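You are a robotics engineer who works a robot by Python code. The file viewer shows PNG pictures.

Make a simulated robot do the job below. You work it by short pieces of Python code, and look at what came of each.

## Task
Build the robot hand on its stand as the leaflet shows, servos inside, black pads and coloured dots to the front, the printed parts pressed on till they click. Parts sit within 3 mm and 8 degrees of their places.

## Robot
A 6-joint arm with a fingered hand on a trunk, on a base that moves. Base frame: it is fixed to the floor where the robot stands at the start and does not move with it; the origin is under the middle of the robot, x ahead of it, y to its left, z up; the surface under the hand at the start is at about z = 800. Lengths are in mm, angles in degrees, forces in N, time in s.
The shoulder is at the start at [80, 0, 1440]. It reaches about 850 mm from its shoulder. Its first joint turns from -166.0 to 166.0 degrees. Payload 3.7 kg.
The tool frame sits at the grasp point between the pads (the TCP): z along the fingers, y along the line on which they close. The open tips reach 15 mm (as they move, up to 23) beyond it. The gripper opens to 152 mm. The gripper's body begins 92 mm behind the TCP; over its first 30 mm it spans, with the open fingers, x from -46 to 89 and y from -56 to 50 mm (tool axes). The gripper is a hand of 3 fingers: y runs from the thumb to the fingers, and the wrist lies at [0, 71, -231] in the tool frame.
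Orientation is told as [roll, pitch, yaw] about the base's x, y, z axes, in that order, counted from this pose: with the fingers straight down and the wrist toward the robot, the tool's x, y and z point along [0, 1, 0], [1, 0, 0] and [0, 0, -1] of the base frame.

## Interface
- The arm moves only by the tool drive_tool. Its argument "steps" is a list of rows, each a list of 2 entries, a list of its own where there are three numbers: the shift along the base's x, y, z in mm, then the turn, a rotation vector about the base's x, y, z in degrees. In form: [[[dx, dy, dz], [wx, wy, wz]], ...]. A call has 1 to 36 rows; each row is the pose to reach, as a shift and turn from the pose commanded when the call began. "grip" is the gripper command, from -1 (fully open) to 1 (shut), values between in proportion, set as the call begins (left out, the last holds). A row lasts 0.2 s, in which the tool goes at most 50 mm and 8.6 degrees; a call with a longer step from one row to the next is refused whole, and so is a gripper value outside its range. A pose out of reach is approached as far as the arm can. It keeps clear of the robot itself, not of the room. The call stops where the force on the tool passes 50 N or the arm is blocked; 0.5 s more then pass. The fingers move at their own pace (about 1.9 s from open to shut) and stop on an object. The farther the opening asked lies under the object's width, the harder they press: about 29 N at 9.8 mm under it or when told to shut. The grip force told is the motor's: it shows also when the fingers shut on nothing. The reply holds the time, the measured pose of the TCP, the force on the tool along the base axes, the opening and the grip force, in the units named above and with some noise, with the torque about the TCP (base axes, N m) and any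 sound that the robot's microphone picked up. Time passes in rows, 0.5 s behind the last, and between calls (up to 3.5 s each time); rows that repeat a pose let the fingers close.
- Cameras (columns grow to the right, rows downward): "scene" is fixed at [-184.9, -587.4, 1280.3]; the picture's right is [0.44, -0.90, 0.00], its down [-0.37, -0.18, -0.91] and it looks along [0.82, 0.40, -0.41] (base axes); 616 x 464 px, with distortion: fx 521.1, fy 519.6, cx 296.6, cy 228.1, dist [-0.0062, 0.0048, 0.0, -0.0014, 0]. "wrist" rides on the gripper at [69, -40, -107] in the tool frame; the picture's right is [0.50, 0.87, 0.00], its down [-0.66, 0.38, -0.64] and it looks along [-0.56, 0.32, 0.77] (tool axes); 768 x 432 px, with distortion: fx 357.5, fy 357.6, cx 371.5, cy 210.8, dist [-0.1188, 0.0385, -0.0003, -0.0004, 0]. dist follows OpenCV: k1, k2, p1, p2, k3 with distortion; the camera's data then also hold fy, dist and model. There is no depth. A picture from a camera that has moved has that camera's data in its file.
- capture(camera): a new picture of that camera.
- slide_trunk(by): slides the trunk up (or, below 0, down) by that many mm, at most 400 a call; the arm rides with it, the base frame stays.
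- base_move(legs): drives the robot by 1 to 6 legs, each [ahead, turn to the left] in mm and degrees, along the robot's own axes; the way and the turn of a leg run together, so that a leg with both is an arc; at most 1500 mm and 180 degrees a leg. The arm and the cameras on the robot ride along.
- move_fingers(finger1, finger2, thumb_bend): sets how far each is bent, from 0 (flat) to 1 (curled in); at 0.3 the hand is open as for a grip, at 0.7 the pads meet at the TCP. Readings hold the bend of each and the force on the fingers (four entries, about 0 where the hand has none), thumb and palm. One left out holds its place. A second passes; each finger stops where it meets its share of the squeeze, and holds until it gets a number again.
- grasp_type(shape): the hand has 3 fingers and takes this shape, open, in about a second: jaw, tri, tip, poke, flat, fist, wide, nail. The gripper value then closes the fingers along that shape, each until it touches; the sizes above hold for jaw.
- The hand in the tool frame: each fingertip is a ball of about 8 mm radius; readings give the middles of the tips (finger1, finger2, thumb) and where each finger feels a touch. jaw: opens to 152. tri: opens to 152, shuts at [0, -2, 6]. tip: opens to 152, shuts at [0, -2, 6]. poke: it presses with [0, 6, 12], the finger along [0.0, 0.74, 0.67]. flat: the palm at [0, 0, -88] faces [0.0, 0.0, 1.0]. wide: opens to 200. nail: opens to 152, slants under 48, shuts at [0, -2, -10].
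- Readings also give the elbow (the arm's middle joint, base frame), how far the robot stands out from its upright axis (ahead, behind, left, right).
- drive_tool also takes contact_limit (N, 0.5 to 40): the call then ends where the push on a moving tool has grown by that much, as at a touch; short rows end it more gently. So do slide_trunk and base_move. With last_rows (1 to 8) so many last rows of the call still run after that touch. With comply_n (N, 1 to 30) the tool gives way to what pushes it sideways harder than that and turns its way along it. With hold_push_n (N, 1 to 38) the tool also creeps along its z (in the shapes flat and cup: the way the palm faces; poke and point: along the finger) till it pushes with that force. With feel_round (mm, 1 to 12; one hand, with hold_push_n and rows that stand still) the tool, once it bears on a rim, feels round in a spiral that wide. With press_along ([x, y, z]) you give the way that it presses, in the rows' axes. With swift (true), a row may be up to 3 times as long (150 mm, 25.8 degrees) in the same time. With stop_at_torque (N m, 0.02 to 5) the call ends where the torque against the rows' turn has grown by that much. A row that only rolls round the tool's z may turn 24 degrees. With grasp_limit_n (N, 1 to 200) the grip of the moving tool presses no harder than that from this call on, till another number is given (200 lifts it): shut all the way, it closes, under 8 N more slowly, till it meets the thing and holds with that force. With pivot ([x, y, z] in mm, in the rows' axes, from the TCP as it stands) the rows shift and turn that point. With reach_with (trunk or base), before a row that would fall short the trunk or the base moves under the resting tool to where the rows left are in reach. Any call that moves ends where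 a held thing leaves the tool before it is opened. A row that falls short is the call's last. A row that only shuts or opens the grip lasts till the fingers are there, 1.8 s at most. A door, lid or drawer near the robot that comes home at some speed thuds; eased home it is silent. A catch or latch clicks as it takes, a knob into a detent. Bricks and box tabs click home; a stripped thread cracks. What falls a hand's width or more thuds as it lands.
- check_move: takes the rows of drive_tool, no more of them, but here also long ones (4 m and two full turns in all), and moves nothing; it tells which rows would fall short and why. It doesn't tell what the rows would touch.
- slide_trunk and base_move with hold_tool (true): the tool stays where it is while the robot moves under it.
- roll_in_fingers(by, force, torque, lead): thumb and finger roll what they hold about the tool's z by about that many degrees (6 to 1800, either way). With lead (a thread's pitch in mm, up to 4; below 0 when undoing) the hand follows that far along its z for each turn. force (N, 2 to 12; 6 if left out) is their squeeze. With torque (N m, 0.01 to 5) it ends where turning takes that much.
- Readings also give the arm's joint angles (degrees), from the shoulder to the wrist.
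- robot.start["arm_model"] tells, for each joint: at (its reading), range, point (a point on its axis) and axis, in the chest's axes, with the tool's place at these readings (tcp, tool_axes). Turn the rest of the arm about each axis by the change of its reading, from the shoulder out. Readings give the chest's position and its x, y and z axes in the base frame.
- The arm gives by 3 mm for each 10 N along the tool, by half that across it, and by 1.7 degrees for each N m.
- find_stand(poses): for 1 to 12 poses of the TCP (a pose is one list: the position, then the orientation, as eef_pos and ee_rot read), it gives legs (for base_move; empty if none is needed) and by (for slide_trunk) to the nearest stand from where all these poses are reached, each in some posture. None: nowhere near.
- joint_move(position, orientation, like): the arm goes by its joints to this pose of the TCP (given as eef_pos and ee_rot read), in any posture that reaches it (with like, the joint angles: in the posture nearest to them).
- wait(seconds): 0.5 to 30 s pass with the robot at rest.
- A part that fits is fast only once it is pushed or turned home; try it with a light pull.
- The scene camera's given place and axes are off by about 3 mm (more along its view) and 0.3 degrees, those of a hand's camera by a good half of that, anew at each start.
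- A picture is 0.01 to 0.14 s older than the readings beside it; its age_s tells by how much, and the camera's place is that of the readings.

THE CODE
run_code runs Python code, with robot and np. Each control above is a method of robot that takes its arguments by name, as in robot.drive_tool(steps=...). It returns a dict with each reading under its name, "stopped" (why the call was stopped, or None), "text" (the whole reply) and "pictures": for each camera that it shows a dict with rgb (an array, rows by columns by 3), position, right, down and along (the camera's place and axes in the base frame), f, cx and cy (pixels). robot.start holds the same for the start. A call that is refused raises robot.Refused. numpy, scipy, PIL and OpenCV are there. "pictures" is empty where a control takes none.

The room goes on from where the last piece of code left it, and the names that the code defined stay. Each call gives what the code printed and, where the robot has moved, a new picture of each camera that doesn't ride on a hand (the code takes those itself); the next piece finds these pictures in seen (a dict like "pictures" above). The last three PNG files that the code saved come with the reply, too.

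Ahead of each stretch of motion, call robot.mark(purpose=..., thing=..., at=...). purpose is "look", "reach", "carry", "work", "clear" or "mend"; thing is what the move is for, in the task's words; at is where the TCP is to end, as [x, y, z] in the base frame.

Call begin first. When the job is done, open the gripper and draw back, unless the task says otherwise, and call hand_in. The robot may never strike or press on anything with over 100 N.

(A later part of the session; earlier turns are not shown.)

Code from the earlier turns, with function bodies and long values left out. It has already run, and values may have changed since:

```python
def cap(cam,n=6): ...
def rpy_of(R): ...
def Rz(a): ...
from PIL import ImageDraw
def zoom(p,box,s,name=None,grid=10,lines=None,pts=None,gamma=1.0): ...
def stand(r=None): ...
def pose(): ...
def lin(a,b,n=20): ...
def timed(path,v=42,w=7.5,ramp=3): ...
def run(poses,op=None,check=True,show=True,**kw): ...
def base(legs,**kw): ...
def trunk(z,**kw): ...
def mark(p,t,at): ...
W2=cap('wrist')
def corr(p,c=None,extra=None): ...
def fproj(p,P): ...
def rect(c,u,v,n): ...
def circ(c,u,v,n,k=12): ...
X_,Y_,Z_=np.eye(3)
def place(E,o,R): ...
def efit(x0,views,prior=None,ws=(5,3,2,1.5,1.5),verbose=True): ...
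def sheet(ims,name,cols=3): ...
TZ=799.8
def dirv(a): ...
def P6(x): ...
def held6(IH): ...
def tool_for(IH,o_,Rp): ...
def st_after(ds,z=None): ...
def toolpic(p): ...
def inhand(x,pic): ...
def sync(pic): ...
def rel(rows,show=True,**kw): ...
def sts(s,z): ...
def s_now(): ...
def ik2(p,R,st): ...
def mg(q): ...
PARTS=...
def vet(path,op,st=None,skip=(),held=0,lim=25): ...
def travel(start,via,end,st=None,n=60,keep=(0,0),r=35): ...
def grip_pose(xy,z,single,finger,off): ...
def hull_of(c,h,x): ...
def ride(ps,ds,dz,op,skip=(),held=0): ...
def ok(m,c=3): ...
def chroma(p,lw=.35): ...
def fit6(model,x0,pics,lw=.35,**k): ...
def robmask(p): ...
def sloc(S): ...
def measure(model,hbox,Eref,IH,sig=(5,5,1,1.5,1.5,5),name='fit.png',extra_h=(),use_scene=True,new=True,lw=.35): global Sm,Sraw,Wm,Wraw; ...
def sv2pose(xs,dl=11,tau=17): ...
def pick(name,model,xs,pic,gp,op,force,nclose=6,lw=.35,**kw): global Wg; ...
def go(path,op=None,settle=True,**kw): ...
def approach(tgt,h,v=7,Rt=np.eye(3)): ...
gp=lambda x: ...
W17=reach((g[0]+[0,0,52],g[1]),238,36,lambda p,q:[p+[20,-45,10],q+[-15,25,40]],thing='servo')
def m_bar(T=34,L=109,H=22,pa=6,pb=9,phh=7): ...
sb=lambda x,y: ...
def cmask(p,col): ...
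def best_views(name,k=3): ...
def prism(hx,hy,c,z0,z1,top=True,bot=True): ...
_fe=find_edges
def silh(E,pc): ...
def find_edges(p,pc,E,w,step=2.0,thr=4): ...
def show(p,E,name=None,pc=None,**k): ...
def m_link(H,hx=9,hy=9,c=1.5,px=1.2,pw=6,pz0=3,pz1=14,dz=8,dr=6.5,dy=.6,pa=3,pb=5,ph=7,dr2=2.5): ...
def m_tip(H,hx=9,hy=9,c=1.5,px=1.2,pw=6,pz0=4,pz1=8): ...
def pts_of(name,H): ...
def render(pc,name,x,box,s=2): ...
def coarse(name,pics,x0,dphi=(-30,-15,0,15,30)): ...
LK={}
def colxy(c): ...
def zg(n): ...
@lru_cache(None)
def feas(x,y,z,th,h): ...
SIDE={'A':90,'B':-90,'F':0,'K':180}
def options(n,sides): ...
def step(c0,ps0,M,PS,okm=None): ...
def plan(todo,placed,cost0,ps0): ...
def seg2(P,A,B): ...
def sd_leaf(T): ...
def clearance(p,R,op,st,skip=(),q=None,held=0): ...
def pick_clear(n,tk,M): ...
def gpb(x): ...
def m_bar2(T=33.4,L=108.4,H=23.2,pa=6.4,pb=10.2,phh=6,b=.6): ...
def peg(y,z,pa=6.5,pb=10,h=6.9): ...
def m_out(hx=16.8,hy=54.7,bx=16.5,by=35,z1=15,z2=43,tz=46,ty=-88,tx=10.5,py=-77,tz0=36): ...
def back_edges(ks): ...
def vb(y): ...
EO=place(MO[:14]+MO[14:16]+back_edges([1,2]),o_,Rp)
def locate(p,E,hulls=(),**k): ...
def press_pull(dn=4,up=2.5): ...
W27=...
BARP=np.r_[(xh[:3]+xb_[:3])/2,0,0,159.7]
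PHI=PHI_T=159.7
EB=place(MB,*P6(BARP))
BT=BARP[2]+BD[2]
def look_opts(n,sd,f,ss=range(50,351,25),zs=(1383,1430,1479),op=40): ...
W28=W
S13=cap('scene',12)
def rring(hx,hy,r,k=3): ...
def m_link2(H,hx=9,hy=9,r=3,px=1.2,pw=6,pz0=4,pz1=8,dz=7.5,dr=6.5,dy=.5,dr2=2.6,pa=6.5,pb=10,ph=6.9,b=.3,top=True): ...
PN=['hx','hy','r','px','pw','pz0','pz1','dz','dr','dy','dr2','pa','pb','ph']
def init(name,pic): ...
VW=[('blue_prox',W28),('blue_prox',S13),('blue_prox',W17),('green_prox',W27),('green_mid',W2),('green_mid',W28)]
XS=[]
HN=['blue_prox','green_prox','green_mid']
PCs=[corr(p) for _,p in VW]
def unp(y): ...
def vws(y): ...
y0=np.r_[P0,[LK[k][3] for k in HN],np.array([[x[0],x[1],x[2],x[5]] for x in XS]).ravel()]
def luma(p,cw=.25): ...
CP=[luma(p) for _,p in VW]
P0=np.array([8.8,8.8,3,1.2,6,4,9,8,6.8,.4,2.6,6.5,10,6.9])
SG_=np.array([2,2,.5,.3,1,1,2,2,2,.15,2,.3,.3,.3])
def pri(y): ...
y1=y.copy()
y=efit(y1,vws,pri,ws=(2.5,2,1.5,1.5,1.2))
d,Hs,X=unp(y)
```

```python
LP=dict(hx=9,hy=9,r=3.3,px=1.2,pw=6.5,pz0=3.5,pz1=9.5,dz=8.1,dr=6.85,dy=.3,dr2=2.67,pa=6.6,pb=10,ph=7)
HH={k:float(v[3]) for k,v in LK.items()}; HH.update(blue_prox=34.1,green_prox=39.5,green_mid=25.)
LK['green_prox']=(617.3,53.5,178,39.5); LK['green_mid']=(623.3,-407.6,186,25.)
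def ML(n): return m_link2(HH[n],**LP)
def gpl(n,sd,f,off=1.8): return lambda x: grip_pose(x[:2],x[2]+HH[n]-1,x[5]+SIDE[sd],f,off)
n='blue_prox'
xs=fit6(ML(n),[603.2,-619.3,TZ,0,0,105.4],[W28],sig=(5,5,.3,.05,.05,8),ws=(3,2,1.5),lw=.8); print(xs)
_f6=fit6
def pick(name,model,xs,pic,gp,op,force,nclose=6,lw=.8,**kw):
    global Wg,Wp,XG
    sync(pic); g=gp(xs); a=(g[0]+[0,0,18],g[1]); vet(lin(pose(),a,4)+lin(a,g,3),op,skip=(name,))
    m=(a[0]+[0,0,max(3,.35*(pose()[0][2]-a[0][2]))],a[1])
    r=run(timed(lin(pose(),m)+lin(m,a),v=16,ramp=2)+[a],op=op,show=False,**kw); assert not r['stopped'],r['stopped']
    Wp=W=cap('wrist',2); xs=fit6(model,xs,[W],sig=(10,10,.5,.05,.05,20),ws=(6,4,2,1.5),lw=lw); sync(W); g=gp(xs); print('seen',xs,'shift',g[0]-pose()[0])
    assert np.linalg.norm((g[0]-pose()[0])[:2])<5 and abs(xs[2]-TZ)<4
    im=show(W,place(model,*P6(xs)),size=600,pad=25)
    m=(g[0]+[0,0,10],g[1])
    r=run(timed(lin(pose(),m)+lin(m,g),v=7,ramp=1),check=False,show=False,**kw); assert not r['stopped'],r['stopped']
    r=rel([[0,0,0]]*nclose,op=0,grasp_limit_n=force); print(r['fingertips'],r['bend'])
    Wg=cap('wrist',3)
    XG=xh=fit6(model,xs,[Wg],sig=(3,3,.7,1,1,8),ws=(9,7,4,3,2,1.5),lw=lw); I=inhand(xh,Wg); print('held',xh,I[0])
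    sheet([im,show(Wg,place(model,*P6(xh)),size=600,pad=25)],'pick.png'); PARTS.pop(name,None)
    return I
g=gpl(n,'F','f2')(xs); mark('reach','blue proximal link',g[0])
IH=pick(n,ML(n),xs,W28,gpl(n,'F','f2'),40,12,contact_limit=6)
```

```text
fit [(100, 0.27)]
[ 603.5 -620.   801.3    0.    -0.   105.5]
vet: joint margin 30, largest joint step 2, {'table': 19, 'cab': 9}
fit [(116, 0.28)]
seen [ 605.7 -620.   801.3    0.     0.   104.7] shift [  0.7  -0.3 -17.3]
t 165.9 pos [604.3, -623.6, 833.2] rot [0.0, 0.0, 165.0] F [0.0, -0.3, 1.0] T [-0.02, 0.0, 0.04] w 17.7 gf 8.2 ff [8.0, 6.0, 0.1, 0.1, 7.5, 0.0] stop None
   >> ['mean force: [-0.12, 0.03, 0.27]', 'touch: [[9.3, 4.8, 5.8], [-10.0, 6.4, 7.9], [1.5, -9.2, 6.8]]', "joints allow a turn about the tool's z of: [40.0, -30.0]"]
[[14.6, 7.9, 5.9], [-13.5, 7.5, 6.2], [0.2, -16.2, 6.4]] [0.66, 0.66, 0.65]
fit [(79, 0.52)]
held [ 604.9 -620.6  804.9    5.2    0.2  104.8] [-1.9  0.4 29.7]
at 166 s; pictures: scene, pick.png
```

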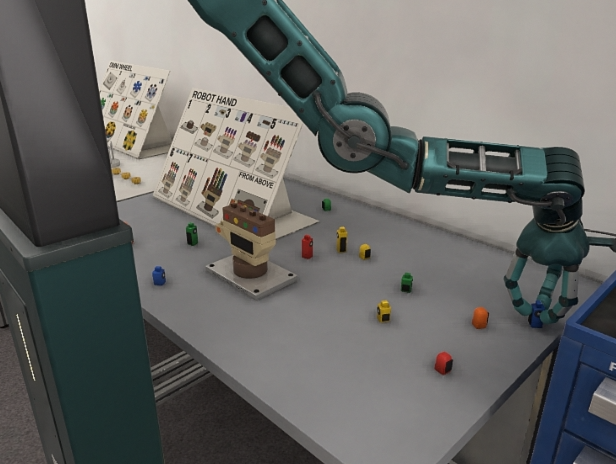

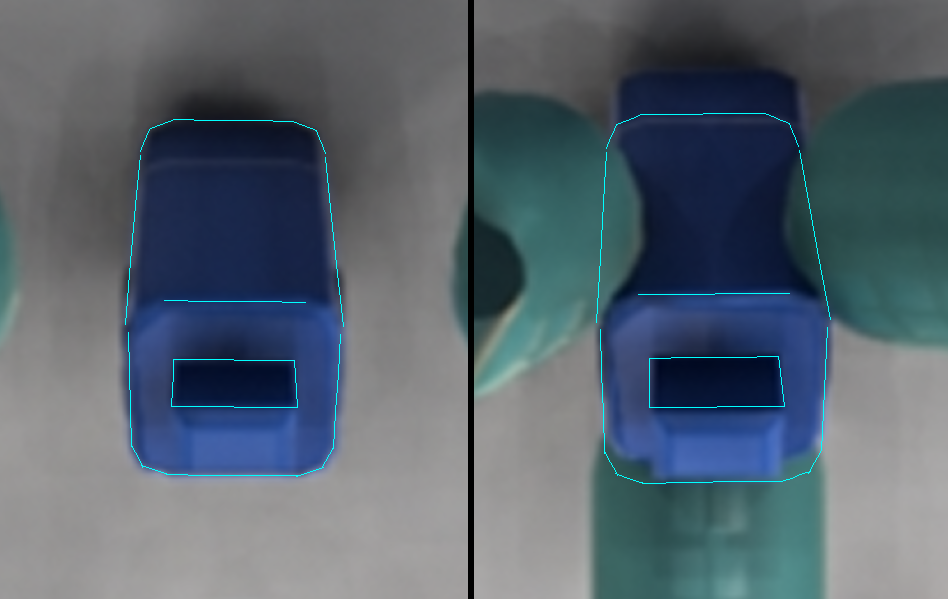

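```python
def support(model,x,pics,lw=.8):
    E=place(model,*P6(x)); s=0
    for p in pics:
        o=find_edges(chroma(p,lw),corr(p),E,1.5)
        if o is None or len(o[0])==0: continue
        i,t,u,nn,wt=o; r=((fproj(corr(p),E[i,0]+(E[i,1]-E[i,0])*t[:,None])-u)*nn).sum(1); s+=(wt*np.exp(-.5*(r/.6)**2)).sum()
    return s
def fitm(model,x0,pics,sig,lw=.8,d=2.,tl=0,verbose=True):
    x0=np.array(x0,float); res=[]; M=np.array([[*e] for e in model],float); pcs=[corr(p) for p in pics]; cp=[chroma(p,lw) for p in pics]; sig=np.array(sig,float)
    def vw(x):
        o_,R=P6(x); E=M@R.T; E[:,:2]+=o_; return [(p,pc,E) for p,pc in zip(cp,pcs)]
    r=np.array(pcs[0]['right']); f=np.cross(Z_,r); f/=np.linalg.norm(f)
    st=[np.zeros(6)]+[np.r_[a*d*v,0,0,0] for v in(r,f) for a in(1,-1)]
    if tl: st+=[np.r_[np.cross(Z_,v)*np.radians(a*tl)*28,(v*a*tl)[:2],0] for v in(r,f) for a in(1,-1)]
    for s in st:
        x=efit(x0+s,vw,lambda y:(y-x0)/sig*.5,ws=(3,2,1.5),verbose=False); res.append((support(M,x,pics,lw)-.5*np.sum(((x-x0)/sig)**2),x))
    res.sort(key=lambda t:-t[0])
    if verbose: print(' scores',[round(s) for s,_ in res],res[0][1])
    return res[0][1]
S=cap('scene',12)
x=fitm(ML(n),[605.7,-620,801.3,0,0,104.7],[Wg],(3,3,.7,2,2,8),tl=4)
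x2=fitm(ML(n),[603,-619,TZ,0,0,104.7],[sloc(S)],(3,3,.7,2,2,8),tl=4)
sheet([show(Wg,place(ML(n),*P6(x)),size=700,pad=25,gamma=.7),show(sloc(S),place(ML(n),*P6(x2)),size=700,pad=12,gamma=.7)],'a.png'); print(inhand(x,Wg))
```

```text
scores [33, 28, 26, 23, 23, 20, 15, 4, -6] [ 605.4 -620.1  804.     5.2   -0.9  105.6]
 scores [30, 30, 30, 30, 30, 30, 29, 29, 17] [ 606.9 -620.4  799.9   -2.1    0.1  106.2]
(array([-2.6,  0.1, 30.6]), array([[-0.9,  0.5,  0.1],
       [ 0.5,  0.9, -0. ],
       [-0.1,  0. , -1. ]]))
at 166 s; pictures: a.png
```

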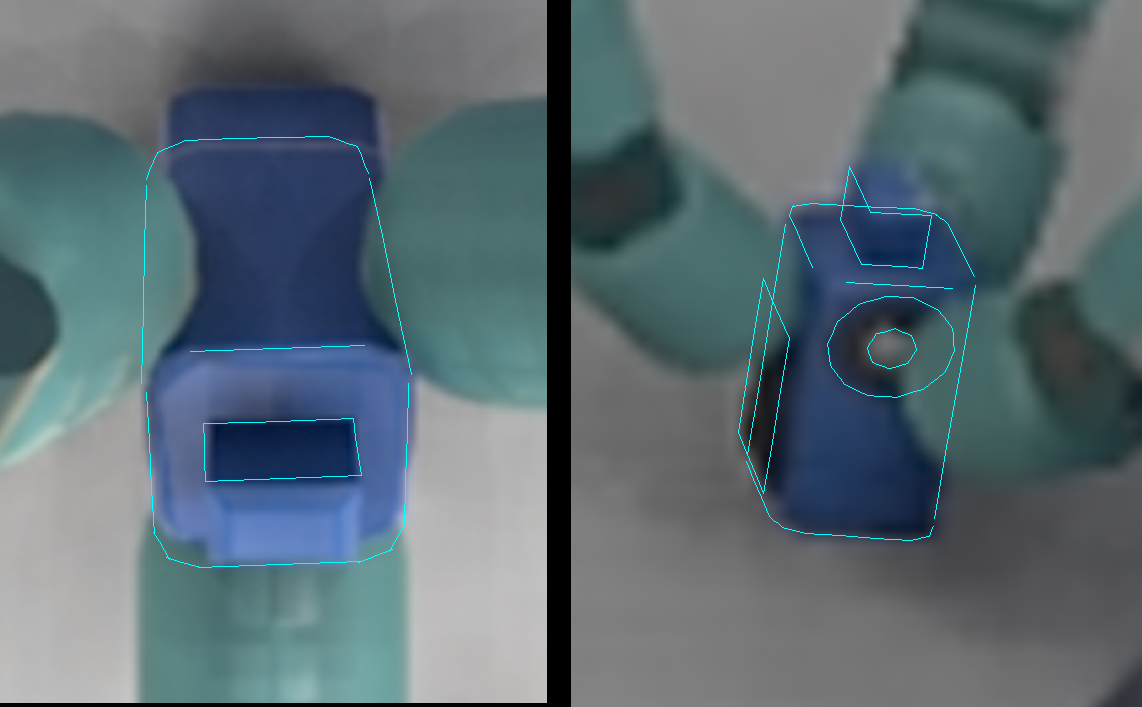

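```python
def fitm(model,x0,pics,sig,lw=.8,d=(2.,),tl=(),verbose=True,H=30):
    x0=np.array(x0,float); res=[]; M=np.array([[*e] for e in model],float); pcs=[corr(p) for p in pics]; cp=[chroma(p,lw) for p in pics]; sig=np.array(sig,float)
    def vw(x):
        o_,R=P6(x); E=M@R.T; E[:,:2]+=o_; return [(p,pc,E) for p,pc in zip(cp,pcs)]
    r=np.array(pcs[0]['right']); f=np.cross(Z_,r); f/=np.linalg.norm(f)
    st=[np.zeros(6)]+[np.r_[a*dd*v,0,0,0] for v in(r,f) for a in(1,-1) for dd in d]
    st+=[np.r_[np.cross(Z_,v)*np.radians(a*t)*H,(v*a*t)[:2],0] for v in(r,f) for a in(1,-1) for t in tl]
    for s in st:
        x=efit(x0+s,vw,lambda y:(y-x0)/sig*1.0,ws=(3,2,1.5),verbose=False); res.append((support(M,x,pics,lw)-.5*np.sum(((x-x0)/sig)**2),x))
    res.sort(key=lambda t:-t[0])
    if verbose: print(' scores',[round(s) for s,_ in res],res[0][1])
    return res[0][1]
x=fitm(ML(n),[605.7,-620,801.3,0,0,104.7],[Wg],(4,4,.5,4,4,8),d=(2,4),tl=(3,6,9))
sheet([show(Wg,place(ML(n),*P6(x)),size=700,pad=25,gamma=.7),show(Wg,place(ML(n),*P6([605.7,-620,801.3,0,0,104.7])),size=700,pad=25,gamma=.7)],'a.png'); print(inhand(x,Wg),toolpic(Wg)[0],toolpic(Wp)[0])
```

```text
scores [43, 41, 40, 39, 37, 35, 34, 33, 32, 31, 31, 26, 24, 22, 17, 16, 16, 15, 13, 12, 10] [ 605.8 -624.4  802.7   -2.5   -1.3  105.7]
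(array([ 1.5, -1.5, 31.9]), array([[-0.9,  0.5, -0. ],
       [ 0.5,  0.9,  0. ],
       [ 0. ,  0. , -1. ]])) [ 604.8 -622.6  834.6] [ 605.4 -621.4  851.6]
at 166 s; pictures: a.png
```

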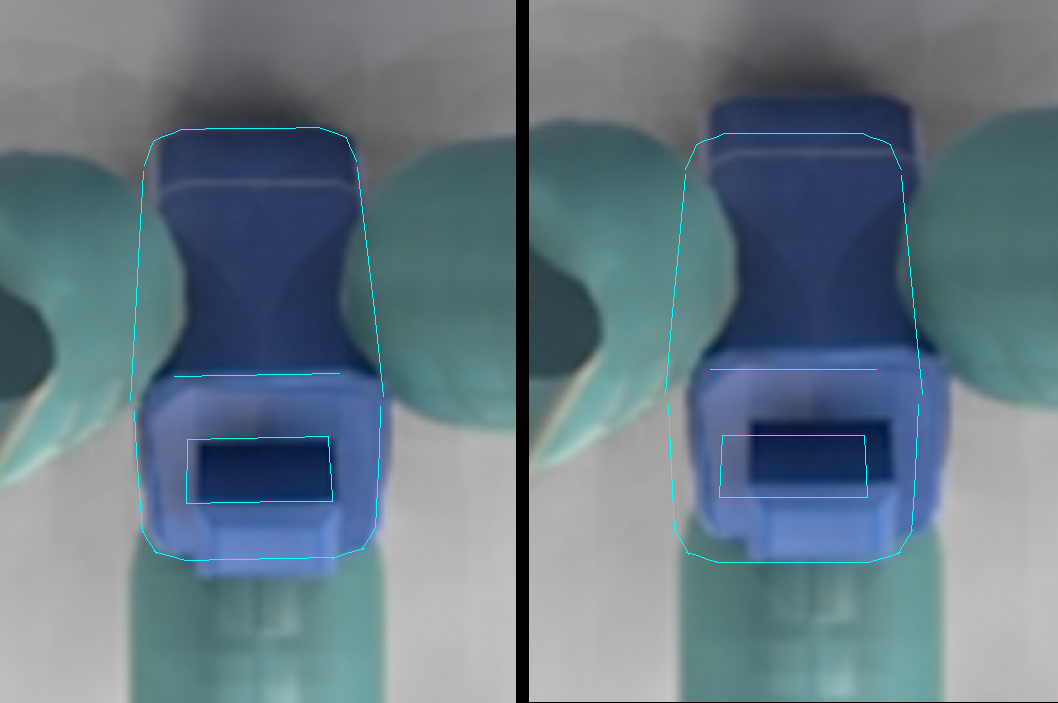

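```python
import time
def dbg(p,model,x,w=2,lw=.8,size=800,pad=15):
    pc=corr(p); E=place(model,*P6(x)); u=fproj(pc,E[:,:2].reshape(-1,3)); box=[int(round(v)) for v in(u[:,0].min()-pad,u[:,1].min()-pad,u[:,0].max()+pad,u[:,1].max()+pad)]; s=size/max(box[2]-box[0],box[3]-box[1])
    Es=silh(E,pc); v=pc['position']-(Es[:,0]+Es[:,1])/2; vis=np.maximum((v*Es[:,2]).sum(1),(v*Es[:,3]).sum(1))>0
    im=zoom(pc,box,s,None,grid=0,lines=[np.linspace(e[0],e[1],3) for e in Es[vis]],gamma=.7); dr=ImageDraw.Draw(im); o=find_edges(chroma(p,lw),pc,E,w)
    for uu,wt in zip(o[2],o[4]): c=(uu-box[:2])*s; r_=1+3*wt; dr.ellipse([c[0]-r_,c[1]-r_,c[0]+r_,c[1]+r_],outline=(255,0,0))
    return im
t0=time.time(); x3=fit6(ML(n),x,[Wg],sig=(4,4,.5,4,4,8),ws=(3,3,2,2,1.5),lw=.8); print(x3,time.time()-t0)
sheet([dbg(Wg,ML(n),x,3),dbg(Wg,ML(n),x3,2)],'a.png')
```

```text
fit [(93, 0.21)]
[ 606.7 -625.7  806.3   -0.5   -2.2  104.2] 0.1153104305267334
at 166 s; pictures: a.png
```

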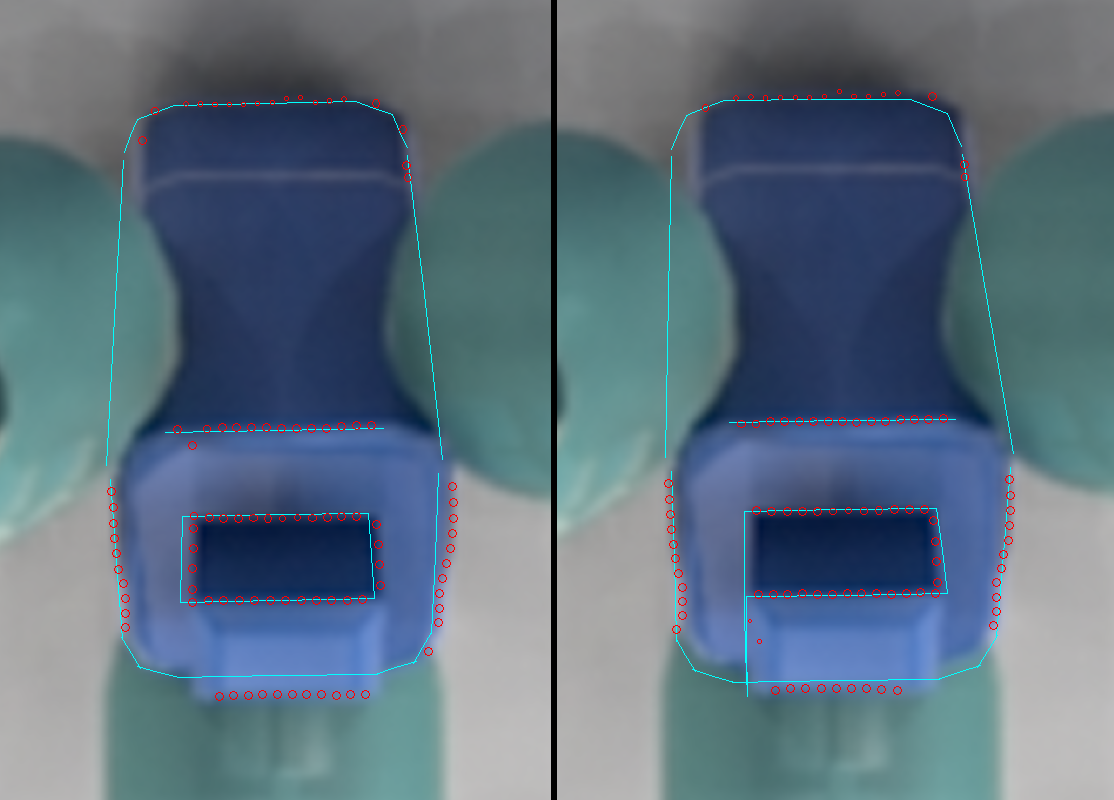

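```python
def hidden(P,c,solids):
    h=np.zeros(len(P),bool)
    for o_,R,lo,hi in solids:
        a=(c-o_)@R; d=(P-o_)@R-a; d=np.where(np.abs(d)<1e-9,1e-9,d); t0=(np.array(lo)-a)/d; t1=(np.array(hi)-a)/d
        tn=np.minimum(t0,t1).max(1); tf=np.maximum(t0,t1).min(1); h|=(tn<tf)&(tn<1-1.5/np.linalg.norm(d,axis=1))&(tf>0)
    return h
def find_edges(p,pc,E,w,step=2.0,thr=4):
    o=_fe(p,pc,silh(E,pc),w,step,thr)
    if o is None or not p.get('solids'): return o
    i,t=o[0],o[1]; k=~hidden(E[i,0]+(E[i,1]-E[i,0])*t[:,None],pc['position'],p['solids']); return tuple(a[k] for a in o)
def peg2(y,z,pa=6.6,pb=10,ph=7,pc_=1.,ch=1.3):
    E=peg(y,z,pa,pb,ph); a,b=pa/2-pc_,pb/2-pc_; t=z+ph+ch
    for s in(1,-1):
        nx=np.array([s*ch,0,pc_])/np.hypot(ch,pc_); ny=np.array([0,s*ch,pc_])/np.hypot(ch,pc_)
        E+=[([s*a,y-b,t],[s*a,y+b,t],2*nx,2*Z_),([-a,y+s*b,t],[a,y+s*b,t],2*ny,2*Z_),([s*pa/2,y-pb/2,z+ph],[s*pa/2,y+pb/2,z+ph],2*nx,2*s*X_),([-pa/2,y+s*pb/2,z+ph],[pa/2,y+s*pb/2,z+ph],2*ny,2*s*Y_)]
    return E
def m_link3(H,hx=8.8,hy=8.4,r=3,px=1.2,pw=6,pz0=4,pz1=9.5,dz=8.1,dr=6.85,dy=.7,dr2=2.67,pa=6.6,pb=10,ph=7,pc_=1,ch=1.3,b=.3):
    V,N=rring(hx,hy,r); E=[]
    for i in range(len(V)):
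        a,c=V[i],V[(i+1)%len(V)]; n=N[i]
        E.append((np.r_[a,0],np.r_[c,0],n,n))
        if i%3==2: E.append((np.r_[a,H-b]-n*b,np.r_[c,H-b]-n*b,n,n))
        if not(i%3==2 and abs(n[1])>.9): E.append((np.r_[a,H-b]-n*b,np.r_[c,H-b]-n*b,2*n,2*Z_))
        else: E.append((np.r_[a,H-b]-n*b,np.r_[c,H-b]-n*b,-n*.4,-n*.4))
        E.append((np.r_[a,1],np.r_[a,H-1.5],2*n,2*N[i-1]))
    E+=rect([hx+px,0,(pz0+H-pz1)/2],Y_*pw,Z_*(H-pz1-pz0)/2,X_)
    E+=[([hx+px,s*pw,pz0],[hx+px,s*pw,H-pz1],2*X_,2*s*Y_) for s in(1,-1)]
    for s in(1,-1):
        C=circ([0,s*(hy+dy),H-dz],X_*dr,Z_*dr,s*Y_,14); E+=C+circ([0,s*(hy+dy+.4),H-dz],X_*dr2,Z_*dr2,s*Y_,8)
        for e in C:
            m=(e[0]+e[1])/2-[0,s*(hy+dy),H-dz]; E.append((e[0],e[1],2*m/np.linalg.norm(m),2*s*Y_))
    return E+peg2(0,H,pa,pb,ph,pc_,ch)
def sol_link(H,x,tip=False):
    o_,R=P6(x)
    if tip: return [(o_,R,[-7.7,-7.3,0],[7.7,7.3,H-7]),(o_,R,[-5,-5,0],[5,5,H-2])]
    return [(o_,R,[-8.3,-6,0],[8.3,6,H-.6]),(o_,R,[-6,-7.9,0],[6,7.9,H-.6]),(o_,R,[-7.4,-7,0],[7.4,7,H-.6]),(o_,R,[-3,-4.8,H],[3,4.8,H+7.3])]
PN=['hx','hy','r','px','pw','pz0','pz1','dz','dr','dy','dr2','pa','pb','ph','pc_','ch']
P0=np.array([8.8,8.4,3,1.2,6,4,9.5,8.1,6.85,.7,2.67,6.6,10,7,1,1.3]); SG_=np.array([1,1,.3,.2,.5,.5,1,1,1,.2,1,.3,.3,.3,.2,.2]); NP=16
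VW=[('blue_prox',W28),('blue_prox',S13),('blue_prox',W17),('green_prox',W27),('green_mid',W2),('green_mid',W28),('blue_prox',Wp),('blue_prox',Wg)]
CP=[chroma(p,.8) for _,p in VW]; PCs=[corr(p) for _,p in VW]
def unp(y): return dict(zip(PN,y[:NP])),dict(zip(HN,y[NP:NP+3])),y[NP+3:].reshape(-1,6)
def vws(y):
    d,Hs,X=unp(y); M={k:np.array([[*e] for e in m_link3(Hs[k],**d)],float) for k in HN}; out=[]
    for (nme,_),cp,pc_,x in zip(VW,CP,PCs,X):
        o_,R=P6(x); E=M[nme]@R.T; E[:,:2]+=o_; out.append(({**cp,'solids':sol_link(Hs[nme],x)},pc_,E))
    return out
X0=np.array([[a,b,c,0,0,e] for a,b,c,e in X]+[[605.5,-619,800,0,0,104.7],[605.8,-623.4,800.5,-2.5,-1,105]])
def pri(y):
    d,Hs,X=unp(y); return np.r_[(y[:NP]-P0)/SG_,(X[:,2]-TZ)/.3,X[:-1,3:5].ravel()/.05,X[-1,3:5]/5,(X[0,5]-X[1,5])/3,(X[0,5]-X[2,5])/3,(X[4,5]-X[5,5])/3]
y=efit(np.r_[P0,34.1,39.5,25,X0.ravel()],vws,pri,ws=(3,2.5,2,1.5,1.5,1.2))
d,Hs,X6=unp(y); print({k:round(float(v),2) for k,v in d.items()},Hs); print(X6)
def dbg2(p,pc,E,w=1.5,size=480,pad=6):
    u=fproj(pc,E[:,:2].reshape(-1,3)); box=[int(round(v)) for v in(u[:,0].min()-pad,u[:,1].min()-pad,u[:,0].max()+pad,u[:,1].max()+pad)]; s=size/max(box[2]-box[0],box[3]-box[1])
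    Es=silh(E,pc); v=pc['position']-(Es[:,0]+Es[:,1])/2; v/=np.linalg.norm(v,axis=1,keepdims=True); vis=np.maximum((v*Es[:,2]).sum(1),(v*Es[:,3]).sum(1))>0.12
    if p.get('solids'): vis&=~hidden((E[:,0]+E[:,1])/2,pc['position'],p['solids'])
    im=zoom(pc,box,s,None,grid=0,lines=[np.linspace(e[0],e[1],3) for e in Es[vis]],gamma=.8); dr=ImageDraw.Draw(im); o=find_edges(p,pc,E,w)
    if o is not None:
        for uu,wt in zip(o[2],o[4]): c=(uu-box[:2])*s; r_=1+1.5*wt; dr.ellipse([c[0]-r_,c[1]-r_,c[0]+r_,c[1]+r_],outline=(255,0,255))
    return im
sheet([dbg2(*v) for v in vws(y)],'a.png',4)
```

```text
fit [(110, 0.16), (76, 0.18), (153, 0.27), (112, 0.2), (110, 0.2), (81, 0.19), (130, 0.19), (80, 0.23)]
{'hx': 9.14, 'hy': 8.52, 'r': 2.85, 'px': 0.54, 'pw': 7.12, 'pz0': 3.87, 'pz1': 9.52, 'dz': 8.06, 'dr': 6.79, 'dy': 0.85, 'dr2': 2.68, 'pa': 6.53, 'pb': 9.99, 'ph': 7.05, 'pc_': 1.05, 'ch': 1.25} {'blue_prox': np.float64(34.46242265118269), 'green_prox': np.float64(40.46456860362169), 'green_mid': np.float64(25.88611794033896)}
[[ 603.2 -619.5  799.8    0.     0.   105.2]
 [ 602.4 -619.   799.8    0.     0.   108. ]
 [ 604.5 -618.1  799.8   -0.    -0.   104.2]
 [ 617.5   52.7  799.8   -0.    -0.   178. ]
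 [ 623.6 -408.8  799.8   -0.     0.   187.3]
 [ 623.2 -408.3  799.8    0.     0.   187.8]
 [ 605.5 -619.2  799.7    0.    -0.   105.7]
 [ 605.  -623.3  799.9   -3.1   -1.4  105.8]]
at 166 s; pictures: a.png
```

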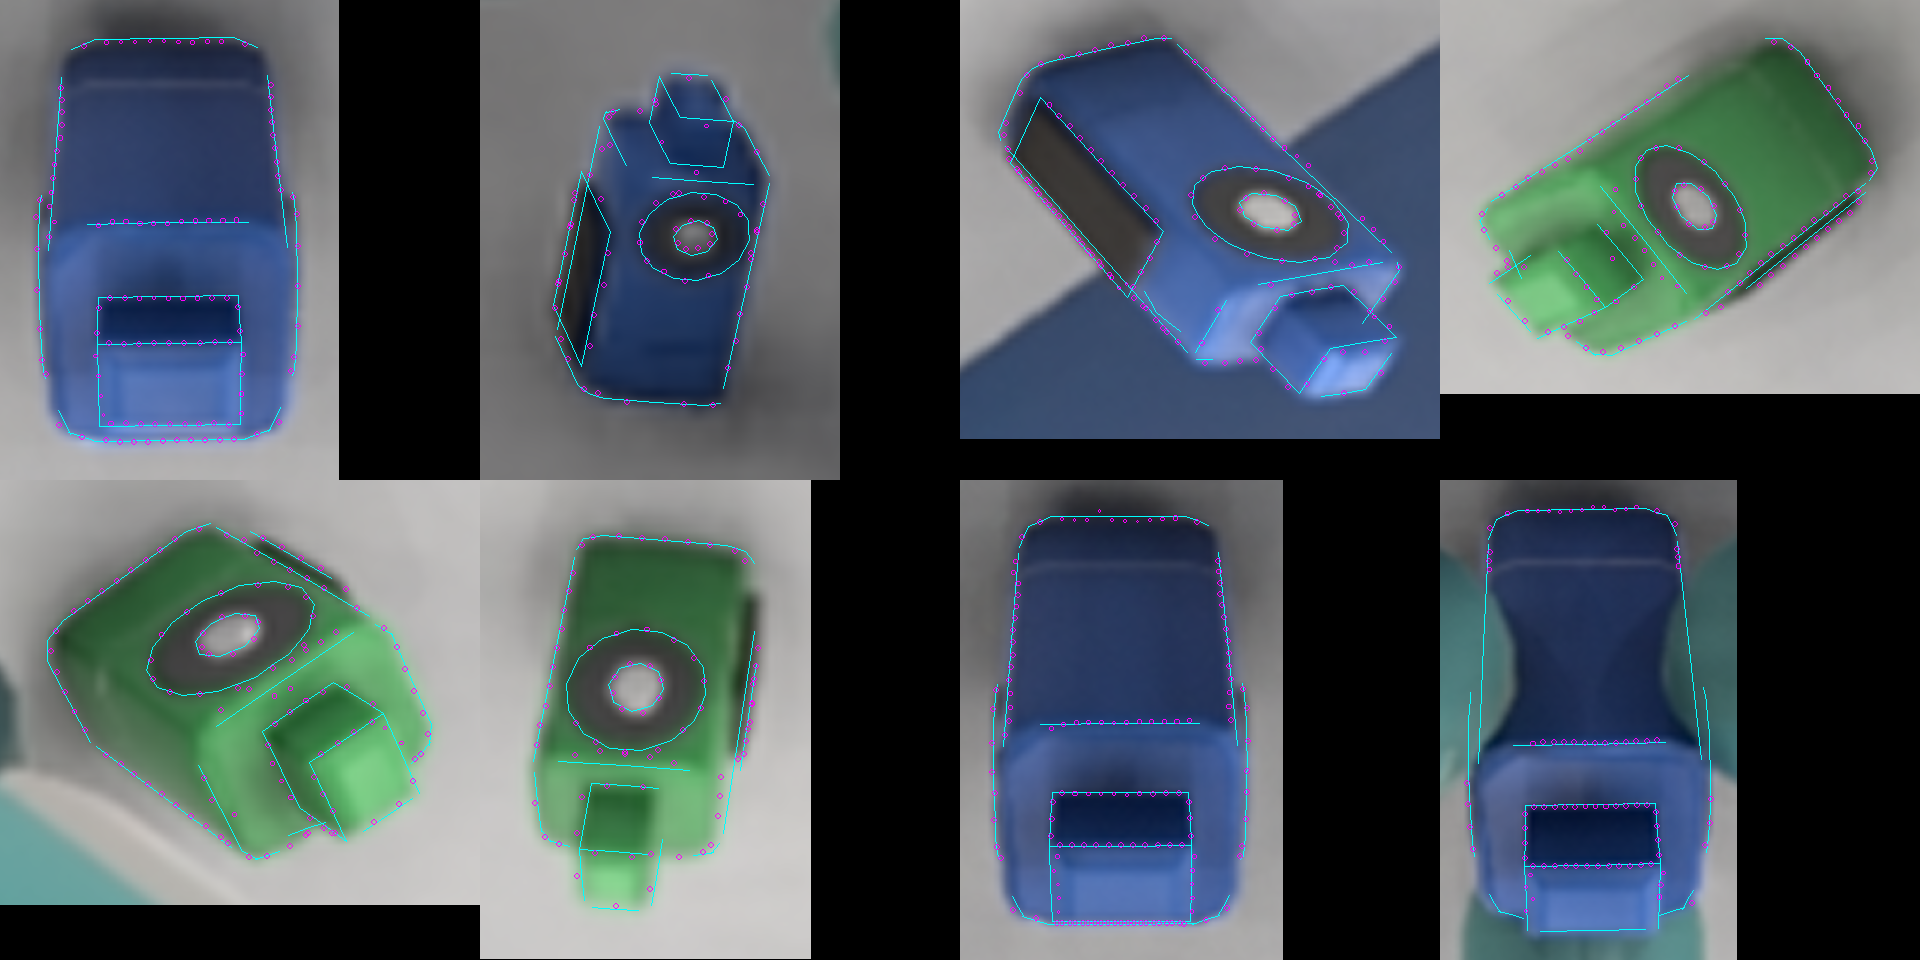

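```python
LP=dict(hx=9.1,hy=8.5,r=2.85,px=.9,pw=6.7,pz0=3.9,pz1=9.5,dz=8.06,dr=6.8,dy=.85,dr2=2.68,pa=6.53,pb=10,ph=7.05,pc_=1.05,ch=1.25)
HH.update(blue_prox=34.4,green_prox=40.3,green_mid=25.6)
def ML(n): return np.array([[*e] for e in (m_tip3(HH[n],**TP) if 'tip' in n else m_link3(HH[n],**LP))],float)
def SL(n,x): return sol_link(HH[n],x,'tip' in n)
WSOL=[]   # solids of what is built
def fitp(n,x0,pics,sig,d=(),tl=(),ws=(3,2,1.5,1.2),lw=.8,verbose=True,world=True):
    x0=np.array(x0,float); M=ML(n); pcs=[corr(p) for p in pics]; cp=[chroma(p,lw) for p in pics]; sig=np.array(sig,float); res=[]
    def vw(x):
        o_,R=P6(x); E=M@R.T; E[:,:2]+=o_; so=SL(n,x)+(WSOL if world else []); return [({**p,'solids':so},pc,E) for p,pc in zip(cp,pcs)]
    r=np.array(pcs[0]['right']); f=np.cross(Z_,r); f/=np.linalg.norm(f)
    st=[np.zeros(6)]+[np.r_[a*dd*v,0,0,0] for v in(r,f) for a in(1,-1) for dd in d]
    st+=[np.r_[np.cross(Z_,v)*np.radians(a*t)*(HH[n]-7),(v*a*t)[:2],0] for v in(r,f) for a in(1,-1) for t in tl]
    for s in st:
        x=efit(x0+s,vw,lambda y:(y-x0)/sig,ws=ws,verbose=False); sc_=0
        for p,pc,E in vw(x):
            o=find_edges(p,pc,E,1.5)
            if o is None or len(o[0])==0: continue
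            i,t,u,nn,wt=o; rr=((fproj(pc,E[i,0]+(E[i,1]-E[i,0])*t[:,None])-u)*nn).sum(1); sc_+=(wt*np.exp(-.5*(rr/.5)**2)).sum()
        res.append((sc_-.5*np.sum(((x-x0)/sig)**2),x))
    res.sort(key=lambda t:-t[0]); x=res[0][1]
    if verbose: print(' scores',[round(s) for s,_ in res[:6]],x)
    global FV; FV=vw(x)
    return x
xg=fitp(n,X6[-1],[Wg],(4,4,.5,4,4,8)); IH=inhand(xg,Wg); print(IH[0])
def carry(hov,s,thing,at,op,held,lift=120,via=None,z=None,n=60,keep=None):
    mark('carry',thing,at); ds=0 if s is None else s-s_now(); dz=0 if z is None else z-stand()[3]
    p,R=pose(); via=via or (lambda p,q:[q+[0,0,25]+(p-q)*[.15,.15,0]])
    if ds or dz:
        up=(p+[0,0,lift],R); assert ride(up,ds,dz,op,held=held)>(8 if lift else -1)
        st2=st_after(ds,stand()[3]+dz); p2=up[0]+dirv(stand()[2])*ds+[0,0,dz]
        ok(vet(travel((p2,R),via(p2,hov[0]),hov,st=st2,keep=keep or (0,10),n=n,r=45)[2:],op,st=st2,held=held),0)
        if lift: go(lin((p,R),up),settle=False,v=36)
        if dz>0: trunk(z)
        if ds: base([[ds,0]])
        if dz<0: trunk(z)
        p,R=pose(); path=travel((p,R),via(p,hov[0]),hov,keep=keep or (0,10),n=n,r=45)
    else: path=travel((p,R),[p+[0,0,lift]]+via(p,hov[0]),hov,keep=keep or (25,10),n=n,r=45)
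    ok(vet(path[2:],op,held=held),0); go(path,w=8)
TOP={c:BT for c in('red','yel','green','blue')}
def tgt_of(n): c=n.split('_')[0]; return np.r_[colxy(c),TOP[c]]
tg=tgt_of(n); hov=tool_for(IH,tg+[0,0,19],Rz(PHI)); print(tg,hov[0],rpy_of(hov[1]))
for s in(50,75,100,125): print(s,[round(mg(ik2(hov[0]+[0,0,dz],hov[1],sts(s,1479)))) for dz in(-22,0,25)])
carry(hov,100,'blue proximal link',hov[0]-[0,0,19],20,IH[0][2],lift=0,z=1479,via=lambda p,q:[q+[0,0,25]+(p-q)*[.35,.35,0]])
```

```text
scores [55] [ 605.1 -623.5  800.3   -3.1   -1.4  105.5]
[ 0.8 -0.6 34.2]
[ 535.3 -168.1  927.9] [ 536.4 -168.3  981.1] [  -2.7   -2.2 -140.8]
50 [25, 21, 17]
75 [24, 20, 16]
100 [21, 19, 14]
125 [17, 18, 14]
ride {'table': -3, 'cab': 7}
Traceback (most recent call last):
  File "code105", line 43, in <module>
    carry(hov,100,'blue proximal link',hov[0]-[0,0,19],20,IH[0][2],lift=0,z=1479,via=lambda p,q:[q+[0,0,25]+(p-q)*[.35,.35,0]])
    ~~~~~^^^^^^^^^^^^^^^^^^^^^^^^^^^^^^^^^^^^^^^^^^^^^^^^^^^^^^^^^^^^^^^^^^^^^^^^^^^^^^^^^^^^^^^^^^^^^^^^^^^^^^^^^^^^^^^^^^^^^^
  File "code105", line 29, in carry
    up=(p+[0,0,lift],R); assert ride(up,ds,dz,op,held=held)>(8 if lift else -1)
                                ^^^^^^^^^^^^^^^^^^^^^^^^^^^^^^^^^^^^^^^^^^^^^^^
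AssertionError
at 166 s; pictures: none, as the robot has not moved
```

```python
def ride2(ps,ds,dz,op,held=0,skip=()):
    st=stand(); q=ik2(*ps,st); best={}; d=dirv(st[2]); seq=[(0,dz*t) for t in(.25,.5,1)]+[(ds*t,dz) for t in np.linspace(0,1,8)] if dz>0 else [(ds*t,0) for t in np.linspace(0,1,8)]+[(ds,dz*t) for t in(.5,1)]
    for a,b in seq:
        for k,v in clearance(ps[0]+d*a+[0,0,b],ps[1],op,st_after(a,st[3]+b),skip,q,held).items(): best[k]=min(best.get(k,1e9),v)
    print('ride',{k:round(v) for k,v in best.items() if v<30}); return min(best.values())
def carry(hov,s,thing,at,op,held,lift=120,via=None,z=None,n=60,keep=None,c=0):
    mark('carry',thing,at); ds=0 if s is None else s-s_now(); dz=0 if z is None else z-stand()[3]
    p,R=pose(); via=via or (lambda p,q:[q+[0,0,25]+(p-q)*[.15,.15,0]])
    if ds or dz:
        up=(p+[0,0,lift],R); assert ride2(up,ds,dz,op,held=held)>6
        st2=st_after(ds,stand()[3]+dz); p2=up[0]+dirv(stand()[2])*ds+[0,0,dz]
        ok(vet(travel((p2,R),via(p2,hov[0]),hov,st=st2,keep=keep or (0,10),n=n,r=45)[2:],op,st=st2,held=held),c)
        if lift: go(lin((p,R),up),settle=False,v=36)
        if dz>0: trunk(z)
        if ds: base([[ds,0]])
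        if dz<0: trunk(z)
        p,R=pose(); path=travel((p,R),via(p,hov[0]),hov,keep=keep or (0,10),n=n,r=45)
    else: path=travel((p,R),[p+[0,0,lift]]+via(p,hov[0]),hov,keep=keep or (25,10),n=n,r=45)
    ok(vet(path[2:],op,held=held),c); go(path,w=8)
carry(hov,100,'blue proximal link',hov[0]-[0,0,19],20,IH[0][2],lift=0,z=1479,via=lambda p,q:[q+[0,0,25]+(p-q)*[.35,.35,0]])
Wraw=cap('wrist',3); Sraw=cap('scene',12); zoom(Wraw,(150,0,600,300),3,'b.png',grid=50)
```

```text
ride {'table': 21, 'cab': 7}
turn 54 lean 0
vet: joint margin 15, largest joint step 2, {'built': 9}
t 167.7 pos [604.0, -623.1, 929.1] rot [0.0, 0.0, 164.9] F [0.8, 0.8, 0.0] T [0.0, -0.02, -0.03] w 17.4 gf 8.6 ff [8.2, 5.6, 0.0, 0.1, 7.4, 0.0] stop None
   >> ['touch: [[9.5, 5.2, 6.0], [-10.1, 6.3, 7.5], [0.8, -9.6, 5.7]]']
stand [ 305.1 -122.7  -23.4 1476.5]
t 169.8 pos [438.5, -549.7, 929.8] rot [0.0, 0.1, 165.0] F [-0.1, -0.3, -0.9] T [-0.01, 0.01, -0.01] w 17.8 gf 8.5 ff [8.1, 5.5, 0.0, 0.0, 7.5, 0.0] stop None
   >> ['touch: [[10.2, 5.4, 5.7], [-9.8, 6.8, 8.2], [0.8, -10.4, 5.9]]']
stand [ 137.7  -49.3  -23.4 1474.7] [140.1, -48.4, -23.2] [546.0, 268.0, 304.0, 430.0]
turn 54 lean 0
vet: joint margin 15, largest joint step 2, {'built': 9}
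t 173.1 pos [537.5, -169.7, 980.7] rot [-2.7, -2.1, -141.0] F [0.1, -0.2, -0.5] T [0.02, 0.01, 0.02] w 17.8 gf 12.0 ff [11.4, 9.4, 0.0, 0.0, 10.9, 0.1] stop None
   >> ['touch: [[9.9, 5.2, 6.0], [-9.4, 5.4, 7.2], [1.1, -10.3, 6.4]]', "joints allow a turn about the tool's z of: [40.0, -30.0]"]
at 173 s; pictures: scene, b.png
```

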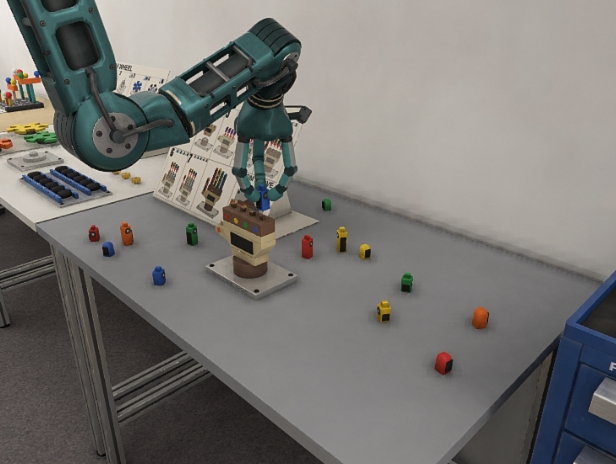

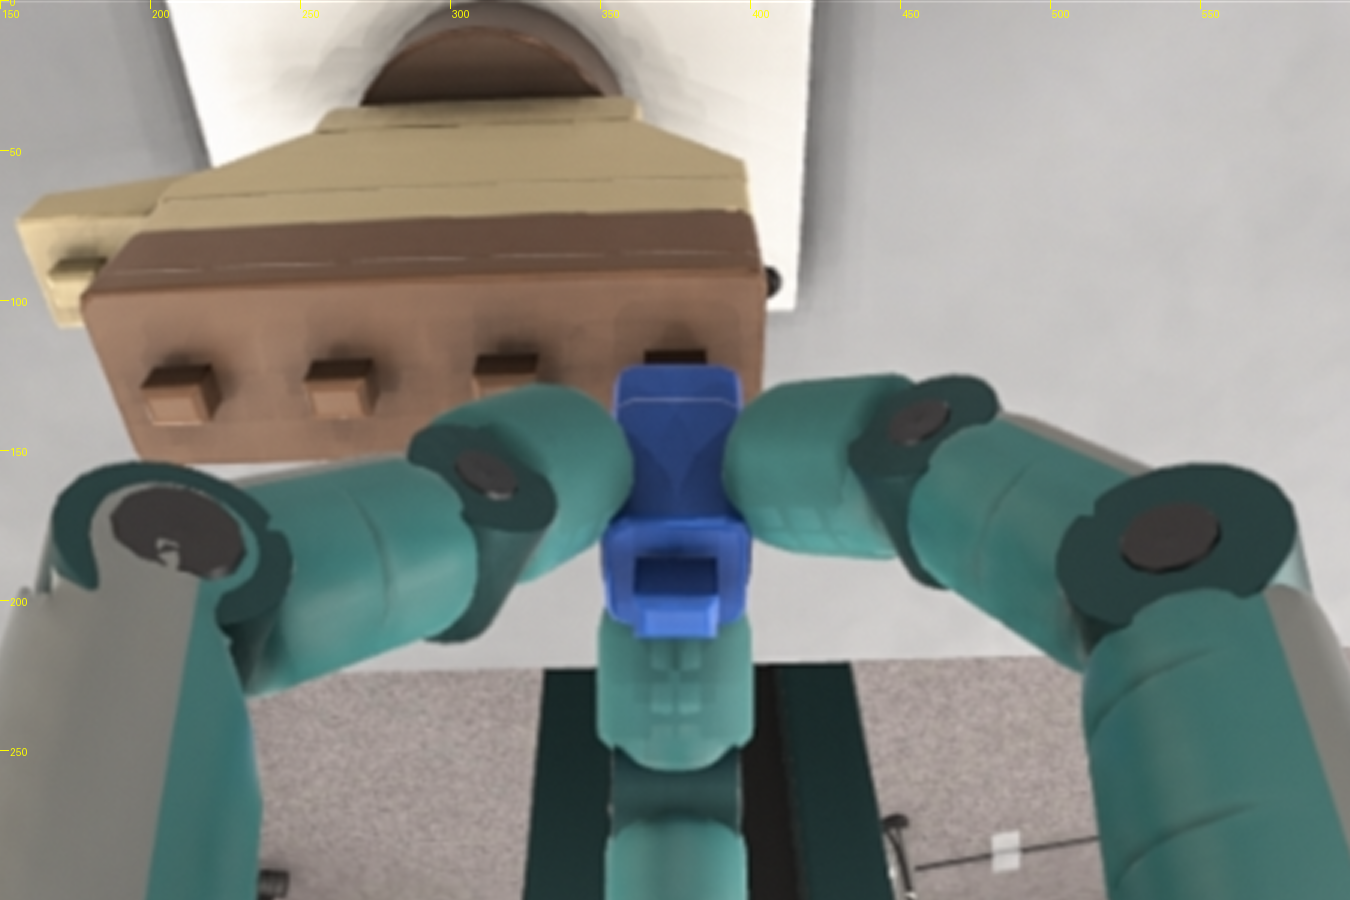

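```python
EREF=np.r_[EB,EO]; print(EB.shape,EO.shape)
o_,R_=P6(BARP); WSOL=[(o_,R_,[-16,-53.5,-45],[16,53.5,BT-BARP[2]-.7])]
def measure2(n,IH,new=True,sig=(3,3,1.,2,2,5),d=(1.5,),tl=(3,),ws=2,near=45):
    global Wm,Sm,Wraw,Sraw,X1
    if new: Wraw=cap('wrist',3);Sraw=cap('scene',12)
    W=Wraw;Sm=sloc(Sraw); sync(W); x0=held6(IH); H=HH[n]
    xx=fitp(n,x0,[W],sig,d=d,tl=tl,world=False,verbose=False)
    Wm=locate({**W,'solids':WSOL},EREF,[hull_of([0,0,H/2+(0 if 'tip' in n else 3)],[10,10,H/2+4],xx)]); Wm.pop('solids'); I=inhand(xx,W); sync(Wm); x0=held6(I)
    X1=x1=fitp(n,x0,[Wm],sig,ws=(1.5,1.2),verbose=False); print(' wrist only',x1)
    x=fitp(n,x1,[Wm]+[Sm]*ws,sig,ws=(1.5,1.5,1.2),verbose=False); print(' both      ',x)
    nr=EREF[np.linalg.norm(EREF[:,0]-x[:3],axis=1)<near]
    sheet([dbg2(FV[0][0],FV[0][1],np.r_[FV[0][2],nr],size=800,pad=10),dbg2(FV[1][0],FV[1][1],np.r_[FV[1][2],nr],size=800,pad=5)],'fit.png')
    print(' off target',x[:3]-tgt_of(n),'yaw',round(x[5]-PHI,1),'in hand',inhand(x,Wm)[0])
    return x,inhand(x,Wm)
xh,IH=measure2(n,IH,new=False)
```

```text
(52, 4, 3) (18, 4, 3)
fit [(248, 0.12)]
 cam shift [ 0.    1.28 -0.68  0.11 -0.11  0.04]
 wrist only [ 537.4 -169.2  946.6   -2.    -1.6  159.7]
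 both       [ 537.7 -169.3  947.1   -2.    -1.4  160.2]
 off target [ 2.3 -1.2 19.3] yaw 0.5 in hand [ 2.3 -0.8 33.5]
at 173 s; pictures: fit.png
```

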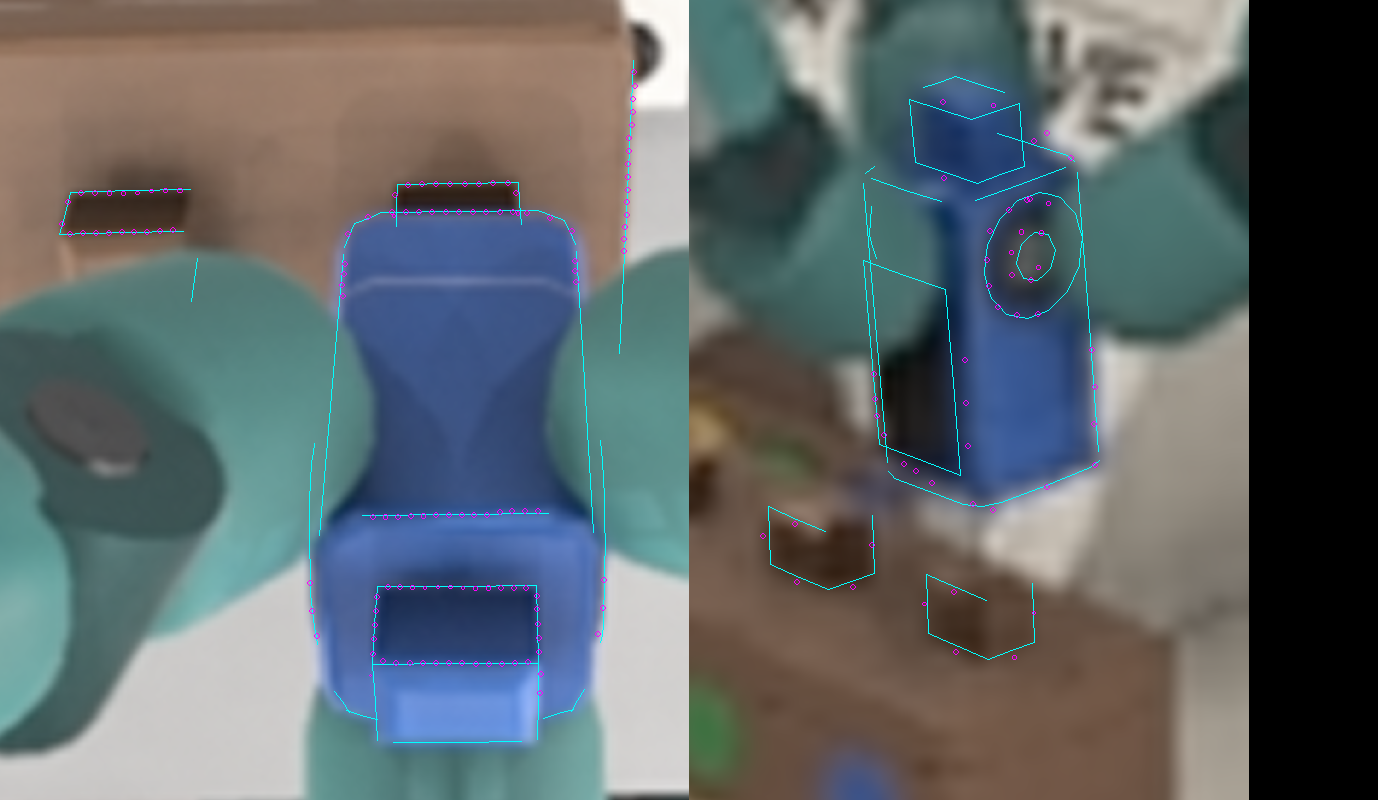

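```python
PHI_T=PHI; print(PHI)
r=approach(tgt_of(n),10.5); print(r['stopped'],r['force'])
xh,IH=measure2(n,IH)
```

```text
159.7
None [-0.5, 1.0, -1.3]
fit [(249, 0.11)]
 cam shift [ 0.06  0.68 -1.74  0.04 -0.19 -0.01]
 wrist only [ 535.5 -166.9  937.6    0.8   -0.7  159.4]
 both       [ 535.6 -167.   937.7    0.8   -0.6  159.7]
 off target [0.3 1.1 9.8] yaw 0.0 in hand [ 2.3 -1.3 33.4]
at 174 s; pictures: scene, fit.png
```

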